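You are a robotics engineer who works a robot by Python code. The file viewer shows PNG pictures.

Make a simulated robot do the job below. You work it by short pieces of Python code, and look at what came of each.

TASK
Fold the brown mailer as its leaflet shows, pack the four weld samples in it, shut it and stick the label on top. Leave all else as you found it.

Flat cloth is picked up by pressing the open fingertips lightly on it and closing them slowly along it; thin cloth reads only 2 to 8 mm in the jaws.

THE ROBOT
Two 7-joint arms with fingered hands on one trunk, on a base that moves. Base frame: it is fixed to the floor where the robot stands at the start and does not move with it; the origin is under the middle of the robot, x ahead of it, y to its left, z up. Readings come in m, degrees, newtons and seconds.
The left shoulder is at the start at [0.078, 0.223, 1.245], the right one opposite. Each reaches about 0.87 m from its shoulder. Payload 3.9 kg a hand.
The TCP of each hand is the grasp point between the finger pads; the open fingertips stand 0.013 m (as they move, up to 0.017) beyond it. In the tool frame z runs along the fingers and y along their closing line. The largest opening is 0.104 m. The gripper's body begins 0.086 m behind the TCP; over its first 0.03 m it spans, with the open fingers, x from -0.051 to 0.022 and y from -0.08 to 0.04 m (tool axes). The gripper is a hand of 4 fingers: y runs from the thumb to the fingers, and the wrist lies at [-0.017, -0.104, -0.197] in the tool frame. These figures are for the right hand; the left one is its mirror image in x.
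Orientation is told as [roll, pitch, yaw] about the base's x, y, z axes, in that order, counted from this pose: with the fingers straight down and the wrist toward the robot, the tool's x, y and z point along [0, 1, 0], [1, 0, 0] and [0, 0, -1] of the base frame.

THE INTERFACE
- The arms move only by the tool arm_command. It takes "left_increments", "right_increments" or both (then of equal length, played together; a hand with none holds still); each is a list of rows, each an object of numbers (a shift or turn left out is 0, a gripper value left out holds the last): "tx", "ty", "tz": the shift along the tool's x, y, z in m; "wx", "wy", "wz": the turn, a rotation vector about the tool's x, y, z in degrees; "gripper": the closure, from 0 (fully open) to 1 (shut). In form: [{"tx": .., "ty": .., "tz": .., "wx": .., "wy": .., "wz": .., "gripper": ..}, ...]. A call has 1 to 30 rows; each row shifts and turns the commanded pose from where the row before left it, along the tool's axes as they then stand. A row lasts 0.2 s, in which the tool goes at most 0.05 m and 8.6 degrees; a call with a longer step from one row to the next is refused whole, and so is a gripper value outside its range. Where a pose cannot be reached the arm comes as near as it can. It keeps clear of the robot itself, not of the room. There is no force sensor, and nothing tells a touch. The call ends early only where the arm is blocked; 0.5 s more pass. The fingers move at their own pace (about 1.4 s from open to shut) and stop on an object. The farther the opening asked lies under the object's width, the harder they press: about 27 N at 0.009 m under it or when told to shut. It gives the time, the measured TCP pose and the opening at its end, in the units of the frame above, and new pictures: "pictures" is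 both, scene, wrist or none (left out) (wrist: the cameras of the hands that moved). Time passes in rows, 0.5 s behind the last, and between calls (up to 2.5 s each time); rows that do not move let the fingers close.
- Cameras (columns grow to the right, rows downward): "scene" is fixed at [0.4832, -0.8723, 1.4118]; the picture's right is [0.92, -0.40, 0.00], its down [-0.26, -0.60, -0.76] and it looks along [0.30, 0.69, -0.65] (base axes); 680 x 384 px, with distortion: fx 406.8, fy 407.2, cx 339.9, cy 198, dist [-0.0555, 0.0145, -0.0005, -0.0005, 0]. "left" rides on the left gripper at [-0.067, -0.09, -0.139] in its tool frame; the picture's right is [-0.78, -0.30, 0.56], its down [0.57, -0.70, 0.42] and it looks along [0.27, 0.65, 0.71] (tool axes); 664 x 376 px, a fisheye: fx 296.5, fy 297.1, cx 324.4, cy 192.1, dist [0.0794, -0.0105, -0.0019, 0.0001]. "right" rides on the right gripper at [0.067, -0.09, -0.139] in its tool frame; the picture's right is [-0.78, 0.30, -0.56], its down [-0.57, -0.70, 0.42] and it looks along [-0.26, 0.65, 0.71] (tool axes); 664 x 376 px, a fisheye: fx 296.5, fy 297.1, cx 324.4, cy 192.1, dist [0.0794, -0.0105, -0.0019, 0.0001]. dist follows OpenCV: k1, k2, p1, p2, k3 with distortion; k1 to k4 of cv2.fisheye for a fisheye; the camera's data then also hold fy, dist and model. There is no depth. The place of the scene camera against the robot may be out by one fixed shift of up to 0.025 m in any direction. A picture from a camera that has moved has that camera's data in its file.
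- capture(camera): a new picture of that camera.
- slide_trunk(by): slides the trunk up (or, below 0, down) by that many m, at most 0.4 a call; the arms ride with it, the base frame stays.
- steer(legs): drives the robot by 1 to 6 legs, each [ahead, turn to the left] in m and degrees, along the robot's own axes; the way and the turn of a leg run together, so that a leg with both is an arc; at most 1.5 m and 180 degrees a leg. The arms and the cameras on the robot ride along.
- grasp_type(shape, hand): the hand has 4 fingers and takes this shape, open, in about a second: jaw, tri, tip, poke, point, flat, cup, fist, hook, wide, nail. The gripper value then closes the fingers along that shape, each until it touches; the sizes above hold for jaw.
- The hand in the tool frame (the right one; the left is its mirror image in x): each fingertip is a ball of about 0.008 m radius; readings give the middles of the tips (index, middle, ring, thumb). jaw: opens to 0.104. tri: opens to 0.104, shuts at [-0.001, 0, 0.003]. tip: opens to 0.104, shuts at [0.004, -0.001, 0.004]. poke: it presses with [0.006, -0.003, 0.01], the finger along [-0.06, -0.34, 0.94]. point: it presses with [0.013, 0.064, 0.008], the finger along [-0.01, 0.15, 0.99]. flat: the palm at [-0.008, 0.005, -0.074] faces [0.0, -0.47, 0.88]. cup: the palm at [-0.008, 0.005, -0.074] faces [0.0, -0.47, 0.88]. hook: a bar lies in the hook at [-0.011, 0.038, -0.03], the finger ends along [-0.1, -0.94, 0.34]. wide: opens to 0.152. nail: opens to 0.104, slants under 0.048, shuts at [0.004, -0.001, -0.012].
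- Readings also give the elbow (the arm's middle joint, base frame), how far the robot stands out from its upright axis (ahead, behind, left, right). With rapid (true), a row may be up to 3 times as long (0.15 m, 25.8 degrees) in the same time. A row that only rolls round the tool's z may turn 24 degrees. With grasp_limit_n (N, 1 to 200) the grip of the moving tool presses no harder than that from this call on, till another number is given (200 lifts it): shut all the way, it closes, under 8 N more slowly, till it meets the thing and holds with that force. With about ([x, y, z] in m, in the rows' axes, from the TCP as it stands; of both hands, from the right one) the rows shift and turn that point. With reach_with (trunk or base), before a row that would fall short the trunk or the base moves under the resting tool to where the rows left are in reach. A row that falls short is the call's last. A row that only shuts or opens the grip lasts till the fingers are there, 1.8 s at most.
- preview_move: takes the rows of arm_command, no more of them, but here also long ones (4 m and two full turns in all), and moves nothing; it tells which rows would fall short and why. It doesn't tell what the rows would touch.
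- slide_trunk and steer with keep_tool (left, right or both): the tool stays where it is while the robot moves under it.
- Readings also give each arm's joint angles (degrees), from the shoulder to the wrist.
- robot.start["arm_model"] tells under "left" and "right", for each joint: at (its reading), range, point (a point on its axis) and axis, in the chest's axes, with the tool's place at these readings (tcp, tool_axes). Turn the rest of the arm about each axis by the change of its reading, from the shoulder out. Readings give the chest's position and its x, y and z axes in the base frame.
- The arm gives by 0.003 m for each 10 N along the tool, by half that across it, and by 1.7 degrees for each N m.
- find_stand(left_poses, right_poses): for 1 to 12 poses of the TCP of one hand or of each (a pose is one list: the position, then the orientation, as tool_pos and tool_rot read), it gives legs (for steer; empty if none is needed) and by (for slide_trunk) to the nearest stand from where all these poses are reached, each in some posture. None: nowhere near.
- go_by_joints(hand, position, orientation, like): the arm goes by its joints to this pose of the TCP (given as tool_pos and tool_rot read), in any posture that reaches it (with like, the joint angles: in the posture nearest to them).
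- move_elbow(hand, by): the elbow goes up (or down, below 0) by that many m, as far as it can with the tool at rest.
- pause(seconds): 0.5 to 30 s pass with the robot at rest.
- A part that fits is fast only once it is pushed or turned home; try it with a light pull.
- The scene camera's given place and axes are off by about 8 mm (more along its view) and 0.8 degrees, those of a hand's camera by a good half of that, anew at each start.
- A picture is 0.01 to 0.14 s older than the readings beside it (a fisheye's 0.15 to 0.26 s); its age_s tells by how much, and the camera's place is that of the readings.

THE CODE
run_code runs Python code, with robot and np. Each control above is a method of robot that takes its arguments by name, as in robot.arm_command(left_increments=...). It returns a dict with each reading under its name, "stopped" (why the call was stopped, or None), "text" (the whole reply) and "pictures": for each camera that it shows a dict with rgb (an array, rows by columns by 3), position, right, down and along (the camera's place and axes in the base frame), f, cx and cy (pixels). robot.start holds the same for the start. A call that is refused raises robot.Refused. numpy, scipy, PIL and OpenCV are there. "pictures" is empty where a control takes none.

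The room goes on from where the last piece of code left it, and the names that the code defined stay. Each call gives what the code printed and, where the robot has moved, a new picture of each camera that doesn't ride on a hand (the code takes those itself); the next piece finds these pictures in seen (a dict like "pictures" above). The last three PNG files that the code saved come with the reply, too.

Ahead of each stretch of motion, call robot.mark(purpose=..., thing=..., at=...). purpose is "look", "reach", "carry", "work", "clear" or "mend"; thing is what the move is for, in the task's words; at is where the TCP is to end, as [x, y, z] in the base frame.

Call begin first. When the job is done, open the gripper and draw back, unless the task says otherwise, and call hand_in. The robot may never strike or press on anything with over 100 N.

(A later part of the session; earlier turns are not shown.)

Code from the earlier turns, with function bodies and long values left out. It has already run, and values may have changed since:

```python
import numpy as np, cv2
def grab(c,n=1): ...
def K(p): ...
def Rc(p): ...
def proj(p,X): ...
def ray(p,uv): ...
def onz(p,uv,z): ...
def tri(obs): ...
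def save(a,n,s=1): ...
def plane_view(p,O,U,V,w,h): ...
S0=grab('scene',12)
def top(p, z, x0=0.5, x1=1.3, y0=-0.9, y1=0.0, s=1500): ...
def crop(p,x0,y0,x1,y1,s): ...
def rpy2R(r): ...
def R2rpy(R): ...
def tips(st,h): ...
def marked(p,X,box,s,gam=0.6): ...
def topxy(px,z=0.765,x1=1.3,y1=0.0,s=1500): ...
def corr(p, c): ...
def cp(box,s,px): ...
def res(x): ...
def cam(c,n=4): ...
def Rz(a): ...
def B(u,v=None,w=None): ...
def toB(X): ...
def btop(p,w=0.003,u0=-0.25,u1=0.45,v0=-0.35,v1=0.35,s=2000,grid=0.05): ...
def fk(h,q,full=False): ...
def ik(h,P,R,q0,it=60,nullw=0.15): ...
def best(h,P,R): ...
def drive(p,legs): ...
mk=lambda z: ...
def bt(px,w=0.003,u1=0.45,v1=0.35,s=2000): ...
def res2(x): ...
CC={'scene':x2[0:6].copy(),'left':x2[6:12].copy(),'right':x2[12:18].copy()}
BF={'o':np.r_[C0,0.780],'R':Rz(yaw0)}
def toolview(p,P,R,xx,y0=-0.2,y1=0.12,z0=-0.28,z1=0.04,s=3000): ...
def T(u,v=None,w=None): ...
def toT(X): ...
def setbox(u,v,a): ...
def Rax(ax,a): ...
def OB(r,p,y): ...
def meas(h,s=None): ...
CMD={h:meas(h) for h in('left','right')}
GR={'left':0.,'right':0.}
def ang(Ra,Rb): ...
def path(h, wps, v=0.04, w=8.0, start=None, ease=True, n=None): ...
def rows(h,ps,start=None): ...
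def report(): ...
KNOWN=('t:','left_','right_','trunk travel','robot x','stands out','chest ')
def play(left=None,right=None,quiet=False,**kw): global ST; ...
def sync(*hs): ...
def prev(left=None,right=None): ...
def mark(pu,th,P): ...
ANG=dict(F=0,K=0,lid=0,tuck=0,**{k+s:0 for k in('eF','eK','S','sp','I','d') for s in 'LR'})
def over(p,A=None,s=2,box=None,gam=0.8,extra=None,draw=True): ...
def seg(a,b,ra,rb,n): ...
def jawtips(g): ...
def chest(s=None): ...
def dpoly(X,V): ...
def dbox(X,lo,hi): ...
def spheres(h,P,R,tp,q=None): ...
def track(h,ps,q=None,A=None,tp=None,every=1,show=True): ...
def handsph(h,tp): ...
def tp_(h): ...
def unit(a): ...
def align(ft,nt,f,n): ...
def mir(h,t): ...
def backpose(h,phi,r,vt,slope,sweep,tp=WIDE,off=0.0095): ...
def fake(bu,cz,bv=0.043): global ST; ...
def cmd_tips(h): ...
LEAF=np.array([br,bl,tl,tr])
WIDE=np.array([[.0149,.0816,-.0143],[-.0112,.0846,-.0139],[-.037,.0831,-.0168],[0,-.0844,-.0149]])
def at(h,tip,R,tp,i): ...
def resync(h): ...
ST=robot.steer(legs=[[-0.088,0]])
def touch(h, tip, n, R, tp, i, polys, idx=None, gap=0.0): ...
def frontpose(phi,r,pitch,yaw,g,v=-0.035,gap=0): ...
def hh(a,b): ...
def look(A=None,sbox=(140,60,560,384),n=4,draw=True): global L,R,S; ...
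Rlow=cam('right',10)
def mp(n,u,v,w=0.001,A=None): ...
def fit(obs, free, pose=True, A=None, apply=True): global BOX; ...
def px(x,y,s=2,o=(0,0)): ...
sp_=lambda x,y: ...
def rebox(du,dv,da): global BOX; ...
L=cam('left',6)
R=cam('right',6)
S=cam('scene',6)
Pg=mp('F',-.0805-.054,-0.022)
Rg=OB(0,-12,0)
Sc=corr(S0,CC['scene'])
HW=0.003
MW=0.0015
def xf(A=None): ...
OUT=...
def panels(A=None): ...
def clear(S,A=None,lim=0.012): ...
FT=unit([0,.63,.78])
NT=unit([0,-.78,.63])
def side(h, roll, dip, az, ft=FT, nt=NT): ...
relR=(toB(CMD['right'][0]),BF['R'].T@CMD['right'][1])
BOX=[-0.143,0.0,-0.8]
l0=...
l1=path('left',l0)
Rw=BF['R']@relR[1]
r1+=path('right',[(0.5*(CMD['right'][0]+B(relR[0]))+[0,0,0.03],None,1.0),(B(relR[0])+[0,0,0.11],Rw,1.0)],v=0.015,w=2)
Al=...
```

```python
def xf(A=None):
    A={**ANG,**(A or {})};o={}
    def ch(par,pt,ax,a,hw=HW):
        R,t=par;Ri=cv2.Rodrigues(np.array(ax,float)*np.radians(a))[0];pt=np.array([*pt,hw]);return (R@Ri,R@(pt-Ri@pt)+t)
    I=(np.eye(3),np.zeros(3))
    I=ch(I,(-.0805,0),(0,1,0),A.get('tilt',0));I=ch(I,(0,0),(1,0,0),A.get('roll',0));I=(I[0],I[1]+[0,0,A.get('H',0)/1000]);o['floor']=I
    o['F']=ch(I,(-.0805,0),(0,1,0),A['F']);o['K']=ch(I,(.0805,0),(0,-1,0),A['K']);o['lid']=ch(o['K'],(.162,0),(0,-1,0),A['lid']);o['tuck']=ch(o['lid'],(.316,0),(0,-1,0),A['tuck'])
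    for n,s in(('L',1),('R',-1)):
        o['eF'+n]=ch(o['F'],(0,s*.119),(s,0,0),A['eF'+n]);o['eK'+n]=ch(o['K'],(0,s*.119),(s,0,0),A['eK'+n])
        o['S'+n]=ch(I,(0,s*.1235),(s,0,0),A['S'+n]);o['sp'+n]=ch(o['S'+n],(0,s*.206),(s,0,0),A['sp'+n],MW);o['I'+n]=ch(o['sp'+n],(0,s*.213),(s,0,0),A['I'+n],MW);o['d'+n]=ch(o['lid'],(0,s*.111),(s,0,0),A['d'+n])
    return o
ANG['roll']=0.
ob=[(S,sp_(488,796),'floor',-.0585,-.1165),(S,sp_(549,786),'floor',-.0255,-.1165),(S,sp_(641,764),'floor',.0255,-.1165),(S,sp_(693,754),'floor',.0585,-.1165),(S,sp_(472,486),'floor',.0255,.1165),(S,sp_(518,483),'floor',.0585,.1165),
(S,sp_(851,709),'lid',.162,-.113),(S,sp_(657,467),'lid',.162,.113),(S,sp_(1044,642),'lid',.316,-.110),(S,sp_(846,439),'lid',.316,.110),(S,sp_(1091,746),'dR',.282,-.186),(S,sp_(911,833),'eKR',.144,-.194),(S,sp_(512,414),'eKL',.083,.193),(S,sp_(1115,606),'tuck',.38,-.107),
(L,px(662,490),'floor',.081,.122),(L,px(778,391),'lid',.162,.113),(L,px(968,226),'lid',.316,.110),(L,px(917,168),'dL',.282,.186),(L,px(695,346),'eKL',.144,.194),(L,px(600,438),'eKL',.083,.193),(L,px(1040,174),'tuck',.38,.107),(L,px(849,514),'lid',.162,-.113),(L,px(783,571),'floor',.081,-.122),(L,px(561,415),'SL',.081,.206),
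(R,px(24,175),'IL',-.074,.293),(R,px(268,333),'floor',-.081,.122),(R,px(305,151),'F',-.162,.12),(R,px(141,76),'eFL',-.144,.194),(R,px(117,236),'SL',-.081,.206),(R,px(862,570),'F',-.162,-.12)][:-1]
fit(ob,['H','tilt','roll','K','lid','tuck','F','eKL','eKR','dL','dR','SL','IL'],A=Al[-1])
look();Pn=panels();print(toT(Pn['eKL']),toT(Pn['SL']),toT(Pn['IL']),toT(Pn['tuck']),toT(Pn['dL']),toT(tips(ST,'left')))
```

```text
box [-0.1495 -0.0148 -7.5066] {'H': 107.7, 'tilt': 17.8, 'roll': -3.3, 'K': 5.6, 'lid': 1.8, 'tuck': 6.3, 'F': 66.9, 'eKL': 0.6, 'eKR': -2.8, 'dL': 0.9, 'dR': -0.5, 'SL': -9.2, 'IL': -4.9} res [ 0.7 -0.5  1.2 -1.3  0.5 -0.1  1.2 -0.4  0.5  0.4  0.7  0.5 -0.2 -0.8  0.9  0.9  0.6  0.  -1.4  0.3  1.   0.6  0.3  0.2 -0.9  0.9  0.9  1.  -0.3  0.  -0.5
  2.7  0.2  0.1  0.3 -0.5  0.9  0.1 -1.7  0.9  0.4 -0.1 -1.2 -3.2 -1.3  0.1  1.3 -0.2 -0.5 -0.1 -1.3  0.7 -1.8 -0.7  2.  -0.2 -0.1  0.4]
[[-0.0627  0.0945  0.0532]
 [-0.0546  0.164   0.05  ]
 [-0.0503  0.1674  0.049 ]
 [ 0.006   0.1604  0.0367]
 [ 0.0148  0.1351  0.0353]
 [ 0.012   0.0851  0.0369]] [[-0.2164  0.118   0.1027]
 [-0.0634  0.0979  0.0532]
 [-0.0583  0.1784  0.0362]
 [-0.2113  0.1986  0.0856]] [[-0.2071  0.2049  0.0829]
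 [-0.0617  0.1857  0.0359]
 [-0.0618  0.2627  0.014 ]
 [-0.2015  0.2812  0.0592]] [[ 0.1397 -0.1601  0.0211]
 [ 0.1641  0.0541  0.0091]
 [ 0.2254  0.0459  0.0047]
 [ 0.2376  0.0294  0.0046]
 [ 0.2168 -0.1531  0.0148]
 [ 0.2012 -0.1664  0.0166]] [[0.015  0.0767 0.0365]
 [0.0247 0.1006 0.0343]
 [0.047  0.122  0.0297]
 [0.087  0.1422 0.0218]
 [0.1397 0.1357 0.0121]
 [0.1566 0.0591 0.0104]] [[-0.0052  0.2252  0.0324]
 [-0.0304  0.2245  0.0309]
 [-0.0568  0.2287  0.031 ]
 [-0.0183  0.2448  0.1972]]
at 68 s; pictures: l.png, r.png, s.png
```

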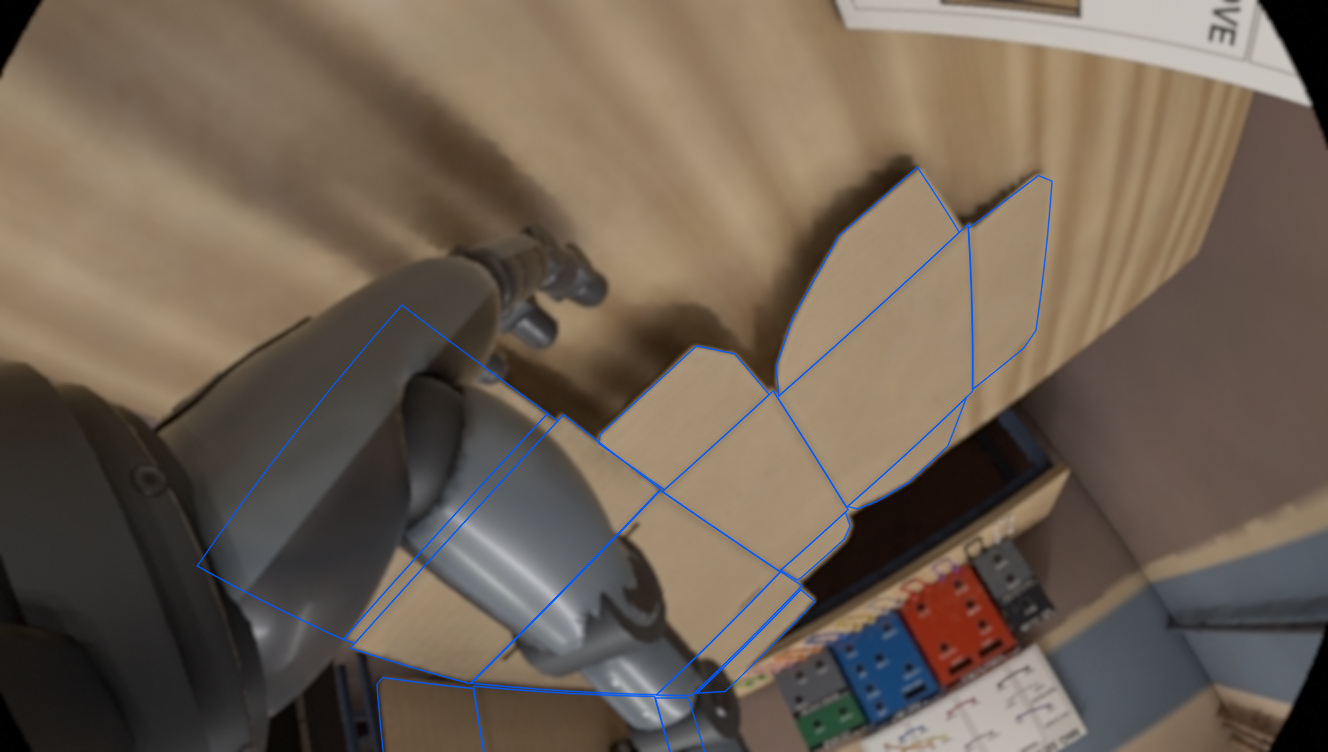

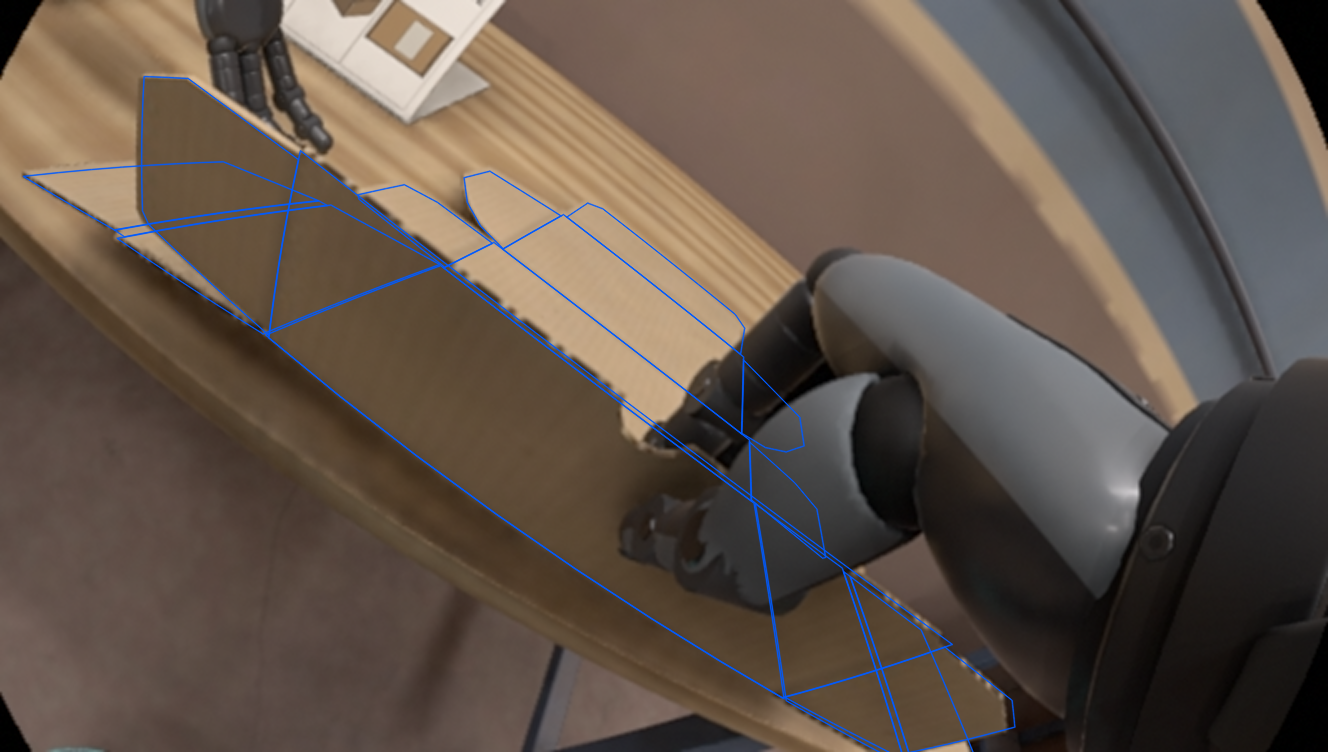

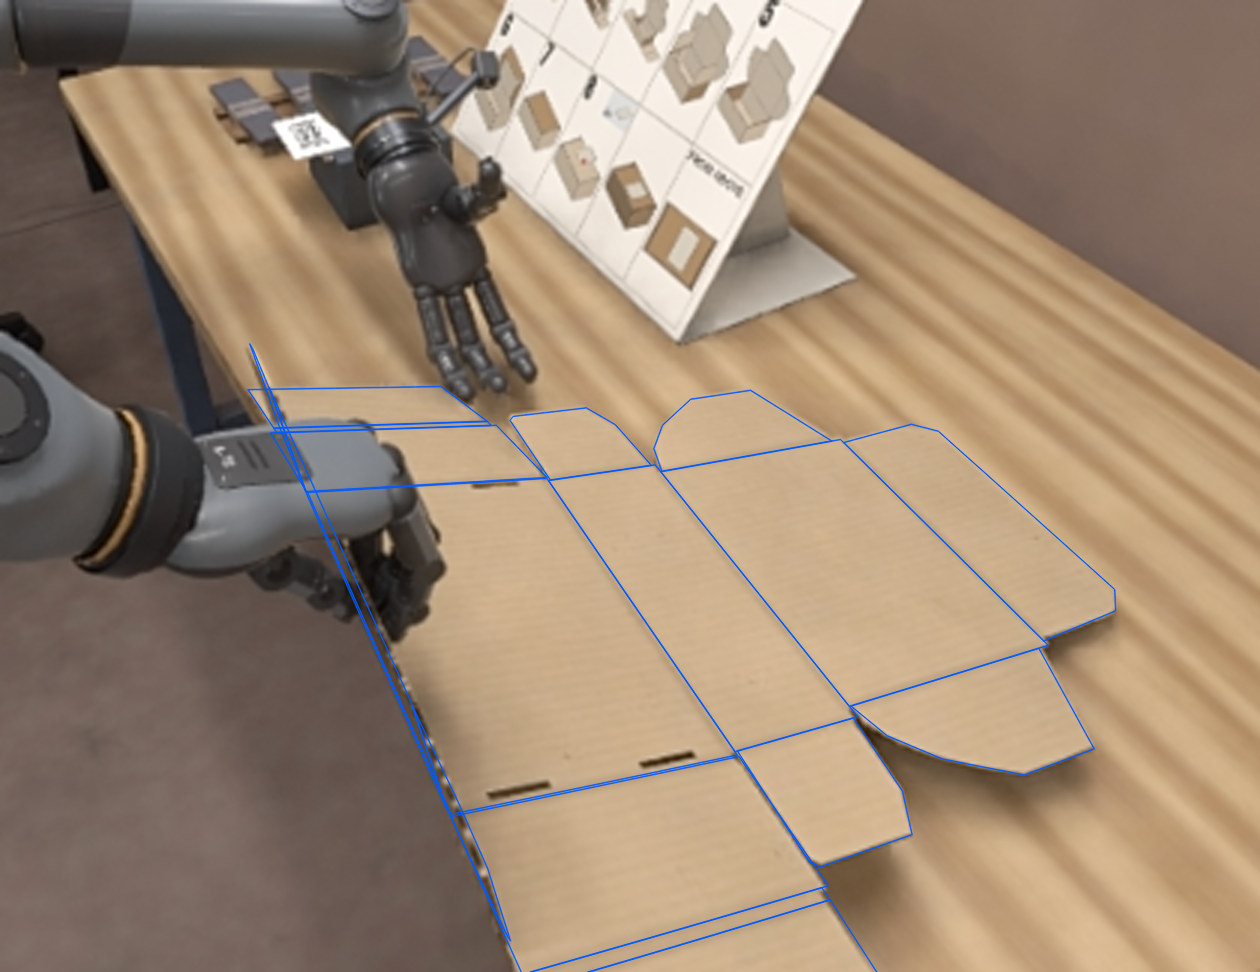

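```python
Pp=CMD['right'][0].copy();dR=Rz(6.7)
o=toT(Pp+dR@(BF['o']-Pp));BOX=[o[0],o[1],BOX[2]+6.7];setbox(*BOX);print(BOX)
sh=T(-0.143,0.0,0)-BF['o'];sh[2]=0;BOX[:2]=[-0.143,0.0];setbox(*BOX)
Rn=dR@CMD['right'][1];Rn=Rax(BF['R'][:,0],2.5)@Rn
r1=path('right',[(Pp+sh,Rn,1.0)],v=0.004,w=1.3)
ANG['roll']=-1.
l1=path('left',[at('left',B(0.122,0.226,0.026),side('left',4,24,0),WIDE,1),at('left',B(0.124,0.19,0.016),side('left',6,16,0),WIDE,1),at('left',B(0.124,0.10,0.017),side('left',8,13,0),WIDE,1)],v=0.018,w=4)
track('left',l1,tp=WIDE,every=1);prev(l1,r1);print(len(r1))
```

```text
[np.float64(-0.15081238641006867), np.float64(-0.004895339900367378), np.float64(-0.8065703440984615)]
0 [0.122 0.226 0.115] [ 27.  50. -30.  74. 119. -74.  89.] e0.000 m40 
1 [0.126 0.232 0.114] [ 28.  47. -27.  68. 119. -78.  84.] e0.000 m36 
2 [0.128 0.234 0.112] [ 29.  43. -24.  62. 119. -82.  80.] e0.000 m33 
3 [0.128 0.229 0.107] [ 29.  40. -22.  57. 119. -84.  76.] e0.000 m30 
4 [0.127 0.215 0.101] [ 30.  36. -20.  53. 118. -86.  73.] e0.000 m28 table:6(#16)
5 [0.127 0.202 0.1  ] [ 30.  33. -18.  52. 117. -86.  72.] e0.000 m28 table:4(#16)
6 [0.127 0.187 0.1  ] [ 29.  32. -17.  54. 116. -86.  73.] e0.000 m29 table:4(#16)
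7 [0.126 0.171 0.1  ] [ 28.  30. -17.  55. 115. -85.  73.] e0.000 m30 eKL:11(#5) table:4(#16)
8 [0.126 0.154 0.1  ] [ 28.  28. -16.  57. 114. -83.  74.] e0.000 m31 eKL:3(#12) dL:11(#7) table:4(#16)
9 [0.125 0.134 0.1  ] [ 27.  26. -16.  58. 112. -82.  74.] e0.000 m32 K:9(#6) lid:10(#7) eKL:-7(#12) dL:10(#6) table:3(#16)
10 [0.125 0.124 0.1  ] [ 27.  25. -16.  59. 111. -82.  75.] e0.000 m33 K:9(#5) lid:9(#6) eKL:-13(#24) dL:9(#5) table:3(#16)
11 rows: every row is in reach
left fingertips at the last pose, as now bent (base frame): [[0.759, -0.317, 0.803], [0.734, -0.322, 0.798], [0.708, -0.321, 0.793], [0.717, -0.249, 0.948]]
right fingertips at the last pose, as now bent (base frame): [[0.549, -0.461, 0.941], [0.553, -0.479, 0.94], [0.555, -0.498, 0.943], [0.537, -0.47, 0.94]]
7
at 68 s; pictures: scene
```

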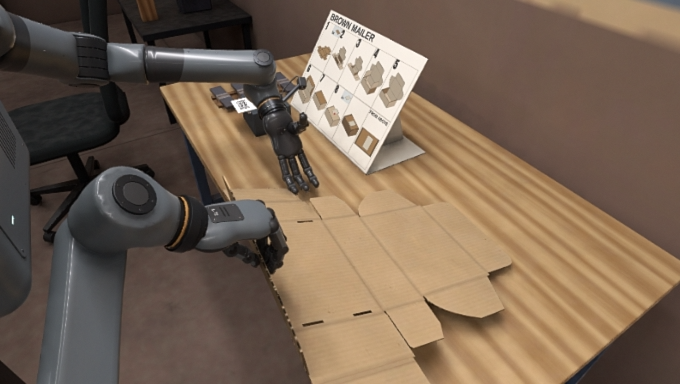

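```python
r1=path('right',[(Pp+sh+[0,0,0.032],Rn,1.0)],v=0.007,w=1.3)
Ah=dict(H=140,tilt=22,K=6,lid=2,tuck=7,F=62)
l1=path('left',[at('left',B(0.120,0.226,0.028),side('left',4,22,0),WIDE,1),at('left',B(0.120,0.19,0.022),side('left',6,12,0),WIDE,1),at('left',B(0.120,0.10,0.021),side('left',6,7,0),WIDE,1)],v=0.018,w=4)
track('left',l1,tp=WIDE,every=2,A=Ah);prev(l1,r1)
mark('reach','brown mailer (under the back wall)',l1[-1][0])
play(l1,r1);print(toB(tips(ST,'left')));ANG.update(Ah);look()
```

```text
0 [0.121 0.225 0.116] [ 27.  50. -30.  74. 119. -74.  89.] e0.000 m40 
2 [0.126 0.236 0.114] [ 28.  44. -24.  63. 120. -82.  81.] e0.000 m33 
4 [0.125 0.231 0.109] [ 29.  38. -19.  54. 119. -87.  74.] e0.000 m27 
6 [0.123 0.21  0.104] [ 30.  32. -15.  48. 118. -91.  70.] e0.000 m24 table:7(#16)
8 [0.123 0.182 0.102] [ 29.  28. -13.  49. 116. -89.  71.] e0.000 m25 table:4(#16)
10 [0.123 0.144 0.101] [ 28.  24. -12.  51. 114. -87.  71.] e0.000 m27 eKL:6(#11) table:3(#16)
11 [0.123 0.133 0.101] [ 28.  23. -11.  51. 113. -87.  72.] e0.000 m28 eKL:2(#11) table:3(#16)
12 rows: right hand would fall short: row 3, 4, 5, 6 (row 3: the arm would meet the robot's body; short by 0.004 m and 1.0 degrees; the last pose is in reach with the trunk moved by 0.05 m; with reach_with the robot looks for a place from which the rows are in reach)
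left fingertips at the last pose, as now bent (base frame): [[0.756, -0.317, 0.806], [0.73, -0.323, 0.802], [0.704, -0.322, 0.798], [0.715, -0.233, 0.944]]
right fingertips at the last pose, as now bent (base frame): [[0.549, -0.461, 0.973], [0.553, -0.478, 0.972], [0.555, -0.498, 0.974], [0.537, -0.47, 0.972]]
TEXT ["right hand out of reach, approached as far as the arm can: row 2 (row 2: the arm would meet the robot's body; short by 0.005 m and 1.0 degrees)", "left joints allow a turn about the tool's z of: [120.0, -30.0]", "right joints allow a turn about the tool's z of: [60.0, 0.0]"]
left B [0.1245 0.2349 0.1138] err mm [  1.2 102.   12.9] deg 21.1 w 0.1518 q [28.4, 48.7, -30.1, 68.3, 122.3, -76.9, 84.0]
right B [-0.0895 -0.0195  0.1663] err mm [ -5.5  -2.5 -29.5] deg 6.8 w 0.0002 q [-2.9, 33.4, -64.0, 141.8, -33.0, -88.9, 62.7]
[[0.1413 0.2322 0.0311]
 [0.1161 0.2314 0.029 ]
 [0.0891 0.2356 0.0272]
 [0.1241 0.2665 0.1931]]
at 68 s; pictures: scene, l.png, r.png, s.png
```

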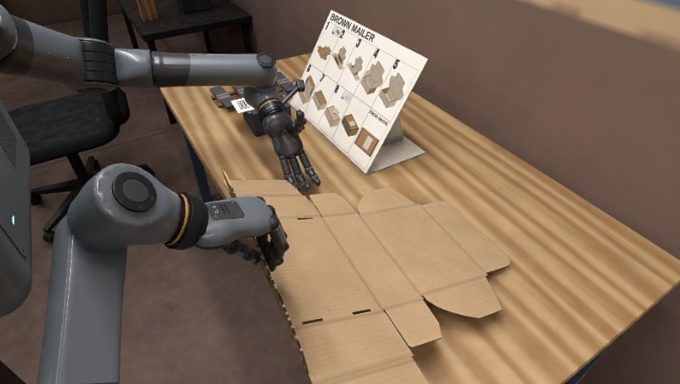

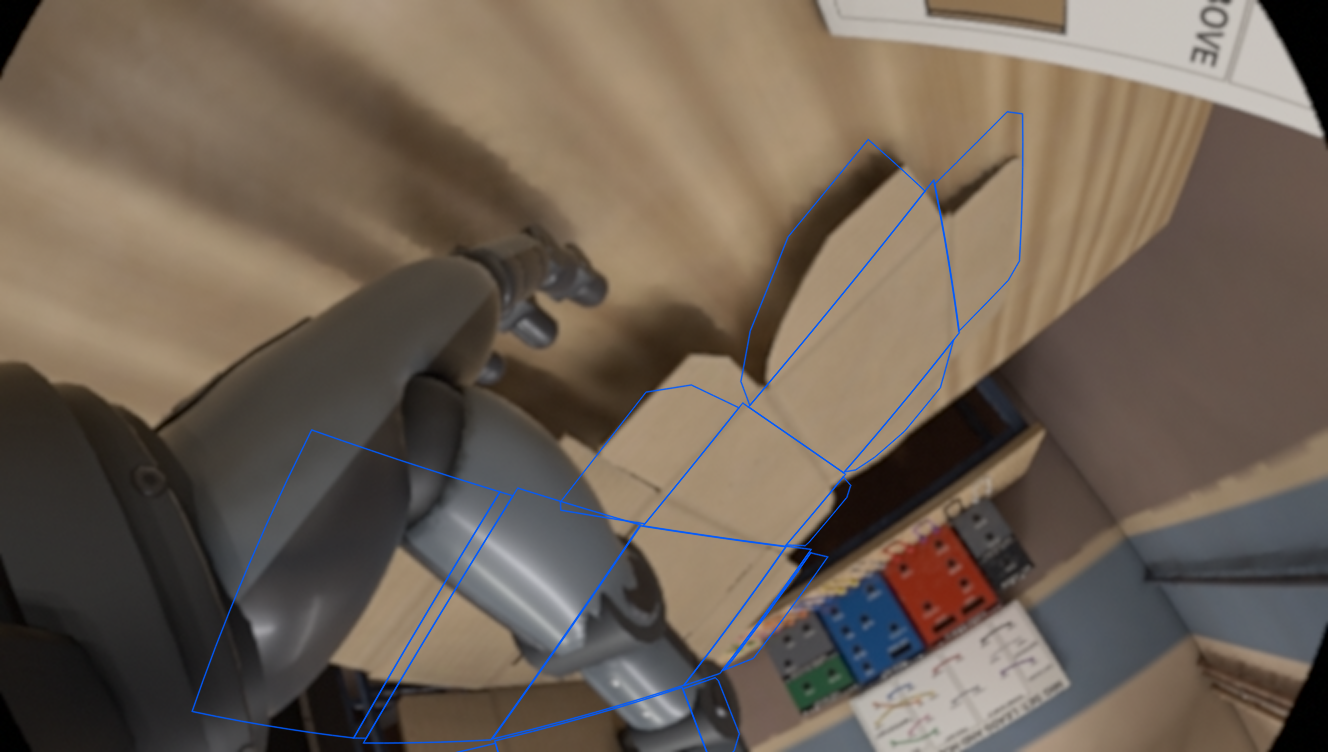

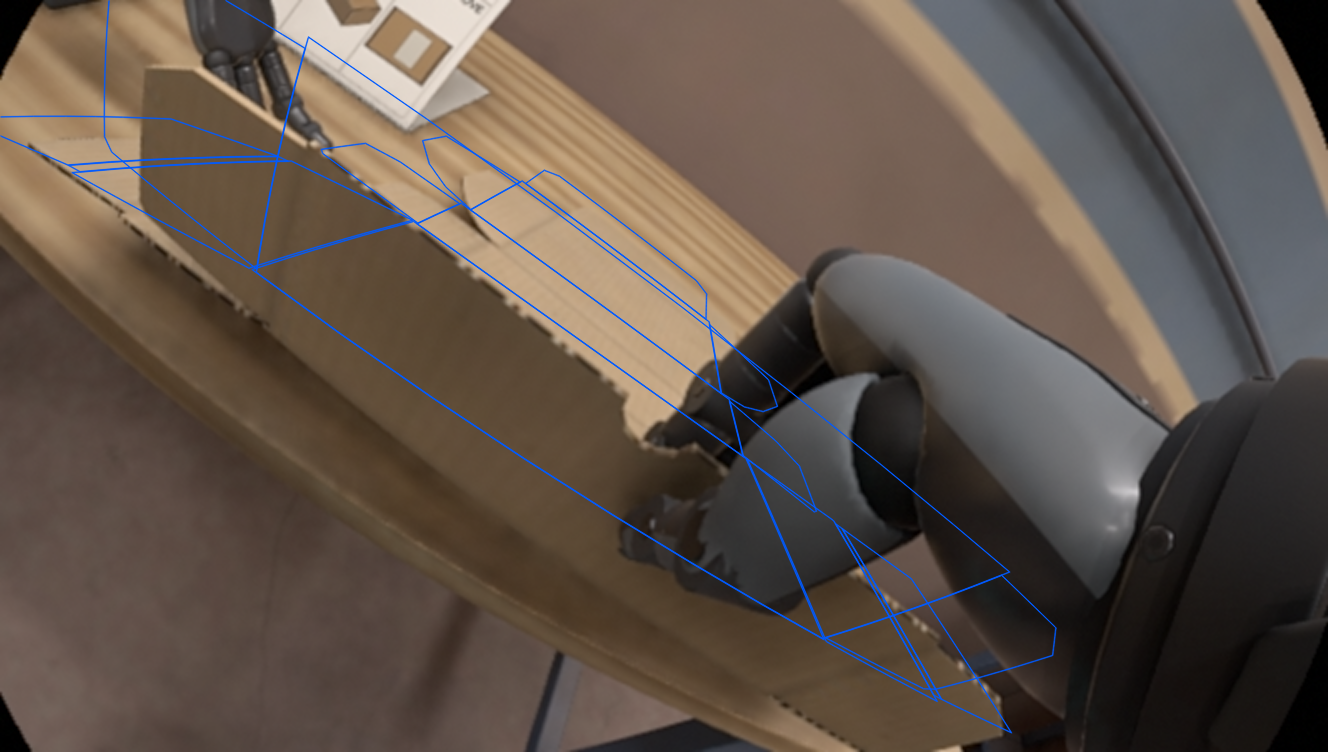

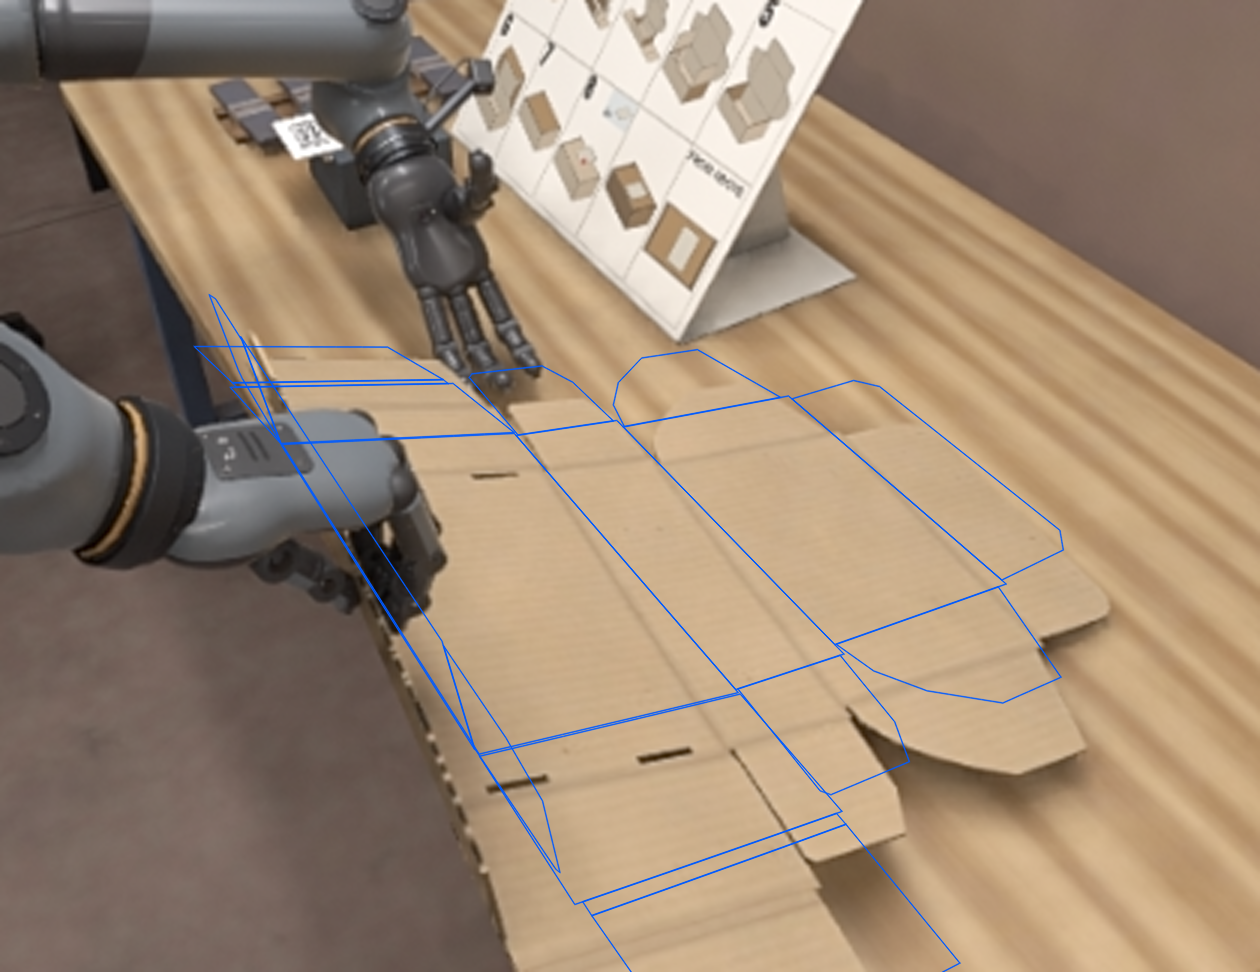

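```python
def resync(*hs):
    for h in hs or('left','right'):
        c=cmd_tips(h);t=np.array(ST[h+'_fingertips']);R=meas(h)[1]
        CMD[h]=(c.mean(0)-R@t.mean(0),R);print(h,'resync: cmd-meas mm',np.round((CMD[h][0]-meas(h)[0])*1000,1),'tip res',np.round(np.abs(c-CMD[h][0]-t@R.T).max()*1000,1))
def play(left=None,right=None,quiet=False,force=False,**kw):
    global ST
    D={h:list(p) for h,p in(('left',left),('right',right)) if p}; N=max(len(p) for p in D.values())
    for h in D: D[h]+=[D[h][-1]]*(N-len(D[h]))
    k=int(np.ceil(N/30));cs=int(np.ceil(N/k))
    for i in range(0,N,cs):
        a={h+'_increments':rows(h,D[h][i:i+cs]) for h in D}
        if not force:
            t=robot.preview_move(**a)['text']
            if 'every row is in reach' not in t: raise RuntimeError('preview: '+t.split('\n')[0])
        ST=robot.arm_command(**a,**kw)
        for h in D: e=D[h][i:i+cs][-1];CMD[h]=(e[0],e[1]);GR[h]=e[2]
        ex=[l for l in ST['text'].split('\n') if not l.startswith(KNOWN) and 'joints allow' not in l]
        if ex: print('TEXT',ex)
        if ST['stopped'] or any('out of reach' in l for l in ex):
            report();resync(*D);raise RuntimeError('stopped: %s'%ST['stopped'])
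    if not quiet: report()
    return True
resync()
for du,dh in[(0,0),(0.015,0.02),(0.025,0.03),(0.035,0.03)]:
    r1=path('right',[(Pp+sh+BF['R']@[du,0,dh],Rn,1.0)],v=0.007,w=1.3);print(du,dh,robot.preview_move(right_increments=rows('right',r1))['text'].split('\n')[0])
look(dict(H=110,tilt=18,roll=-3))
```

```text
left resync: cmd-meas mm [ 0.4 -1.   1. ] tip res 0.7
right resync: cmd-meas mm [-0.4 -2.2  0.9] tip res 0.5
0 0 every row is in reach
0.015 0.02 every row is in reach
0.025 0.03 every row is in reach
0.035 0.03 every row is in reach
at 68 s; pictures: scene, l.png, r.png, s.png
```

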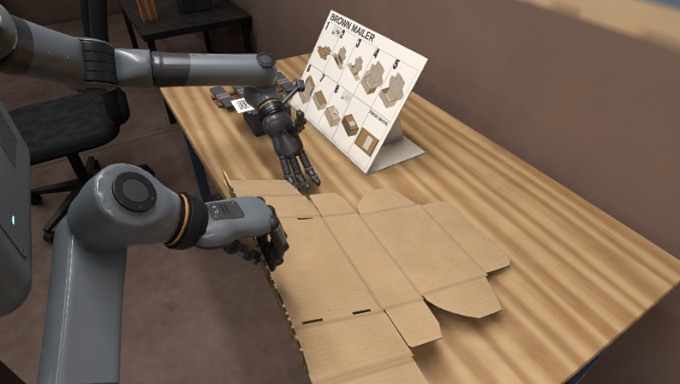

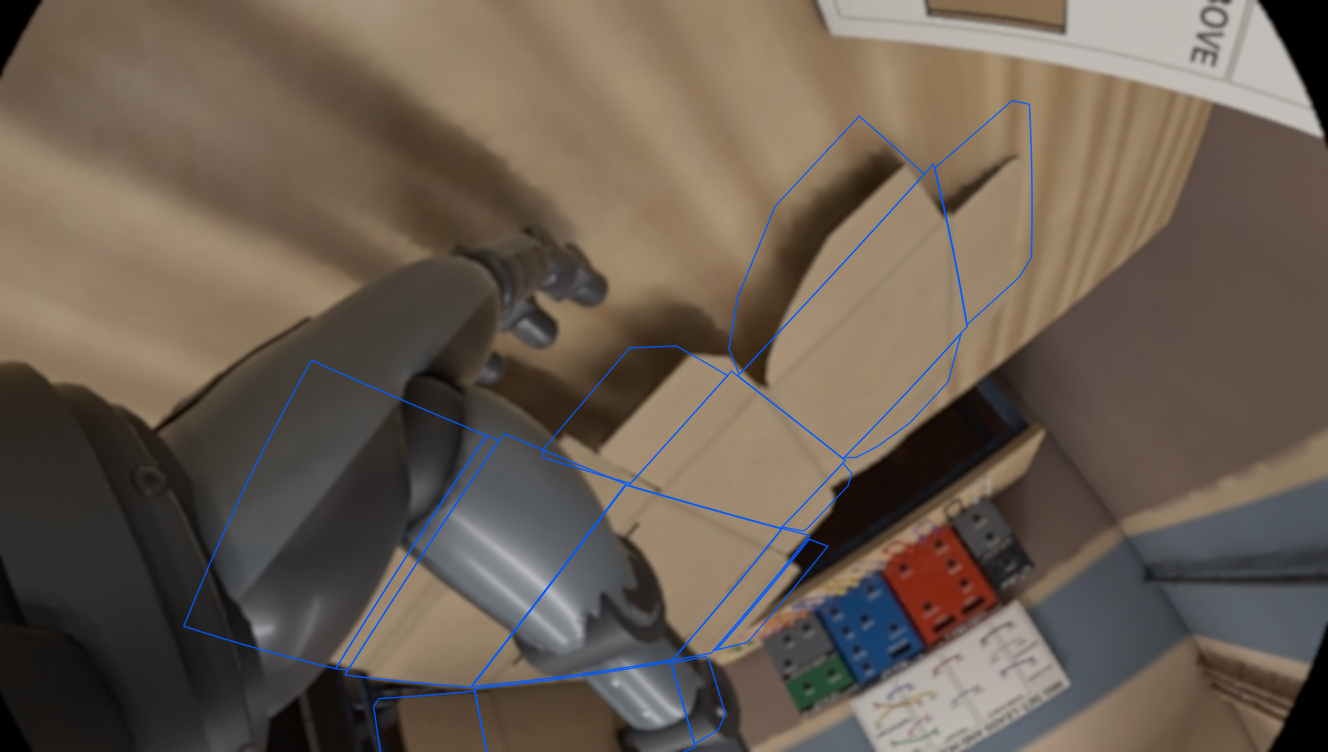

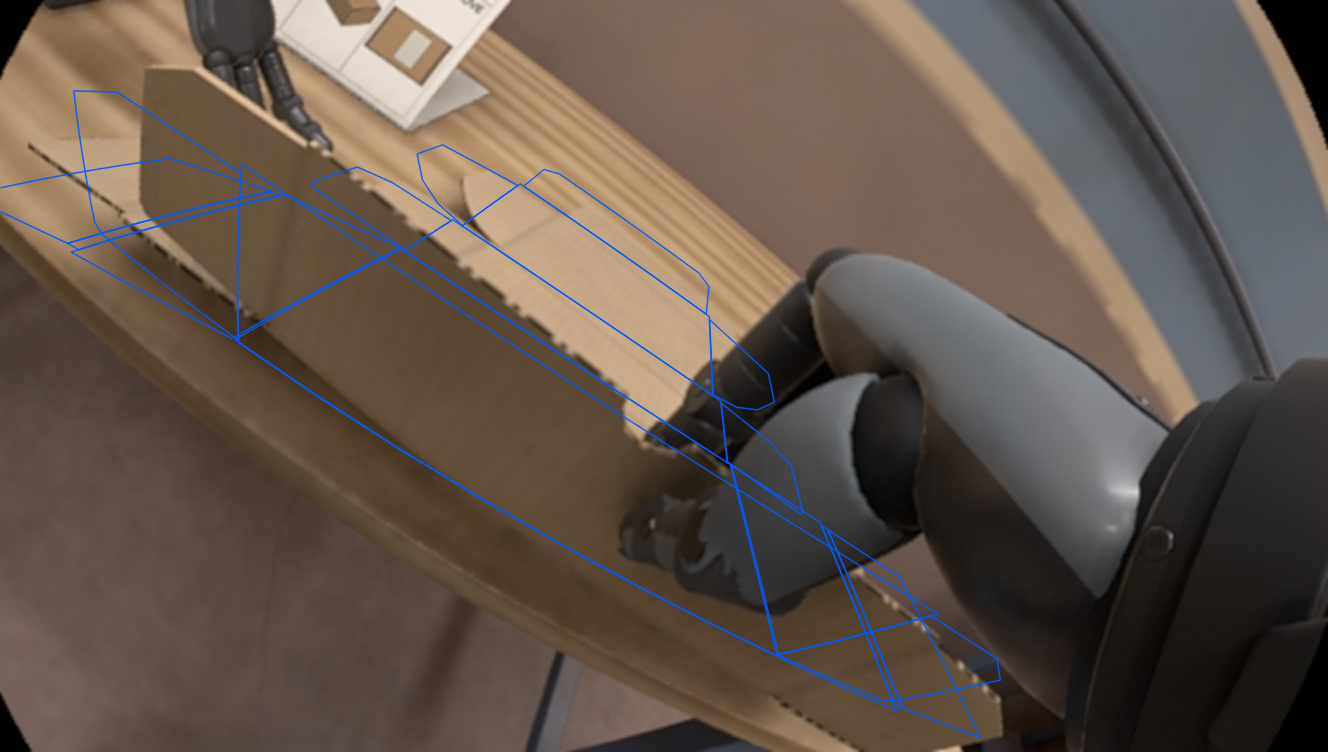

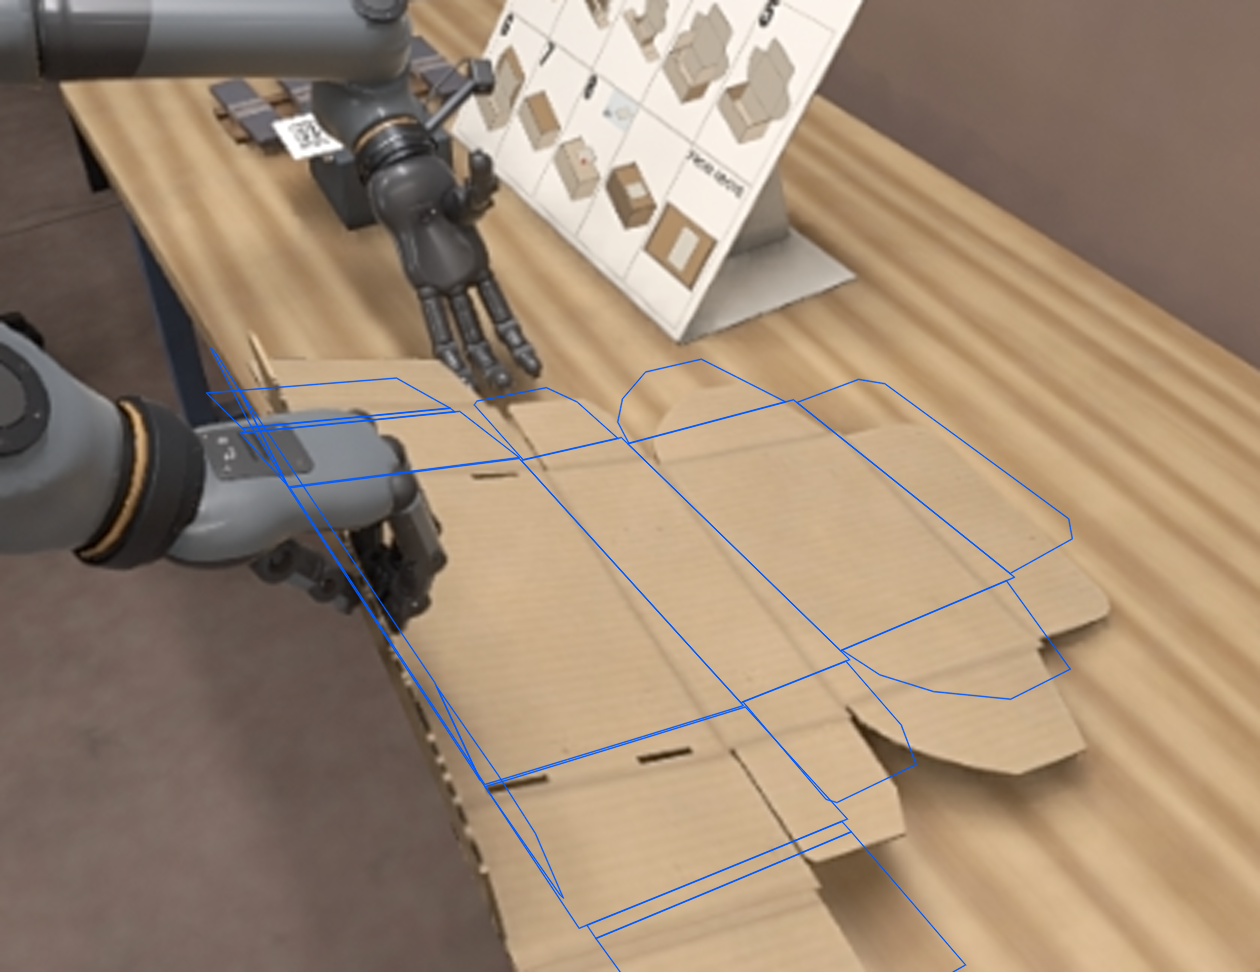

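```python
ANG.update(H=128,tilt=20.5,K=6,lid=2,tuck=6,F=64,SL=0,IL=0,roll=0,eKL=0,eKR=0,dL=0,dR=0)
rebox(0.015,0,0)
r1=path('right',[(Pp+sh+BF['R']@[0.015,0,0.02],Rn,1.0)],v=0.007,w=1.5)
l1=path('left',[at('left',B(0.120,0.226,0.027),side('left',4,22,0),WIDE,1),at('left',B(0.120,0.19,0.022),side('left',6,12,0),WIDE,1),at('left',B(0.120,0.10,0.021),side('left',6,7,0),WIDE,1)],v=0.018,w=4)
track('left',l1,tp=WIDE,every=2)
mark('reach','brown mailer (under the back wall)',l1[-1][0])
play(l1,r1);print(toB(tips(ST,'left')));look()
```

```text
0 [0.117 0.236 0.114] [ 30.  45. -28.  63. 121. -80.  82.] e0.000 m34 
2 [0.125 0.233 0.11 ] [ 34.  37. -22.  48. 120. -88.  73.] e0.000 m26 
4 [0.123 0.213 0.104] [ 36.  30. -16.  38. 118. -93.  67.] e0.000 m22 table:7(#16)
6 [0.123 0.184 0.102] [ 35.  27. -13.  40. 116. -91.  68.] e0.000 m23 table:4(#16)
8 [0.123 0.144 0.101] [ 34.  23. -12.  42. 114. -89.  69.] e0.000 m26 eKL:3(#11) IL:9(#47) table:3(#16)
9 [0.123 0.133 0.101] [ 33.  21. -11.  43. 113. -88.  69.] e0.000 m26 eKL:-3(#11) IL:8(#47) table:3(#16)
left B [0.1242 0.1342 0.1043] err mm [0.8 1.4 3.4] deg 0.5 w 0.1515 q [35.3, 27.2, -24.5, 43.5, 126.3, -83.7, 67.1]
right B [-0.0845 -0.0181  0.1848] err mm [-0.5 -1.1  1. ] deg 0.4 w 0.0002 q [-5.1, 30.4, -55.8, 143.9, -25.0, -82.7, 51.6]
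[[0.1467 0.1028 0.0292]
 [0.1209 0.1009 0.0268]
 [0.0951 0.1049 0.0203]
 [0.1192 0.1915 0.1674]]
at 71 s; pictures: scene, l.png, r.png, s.png
```

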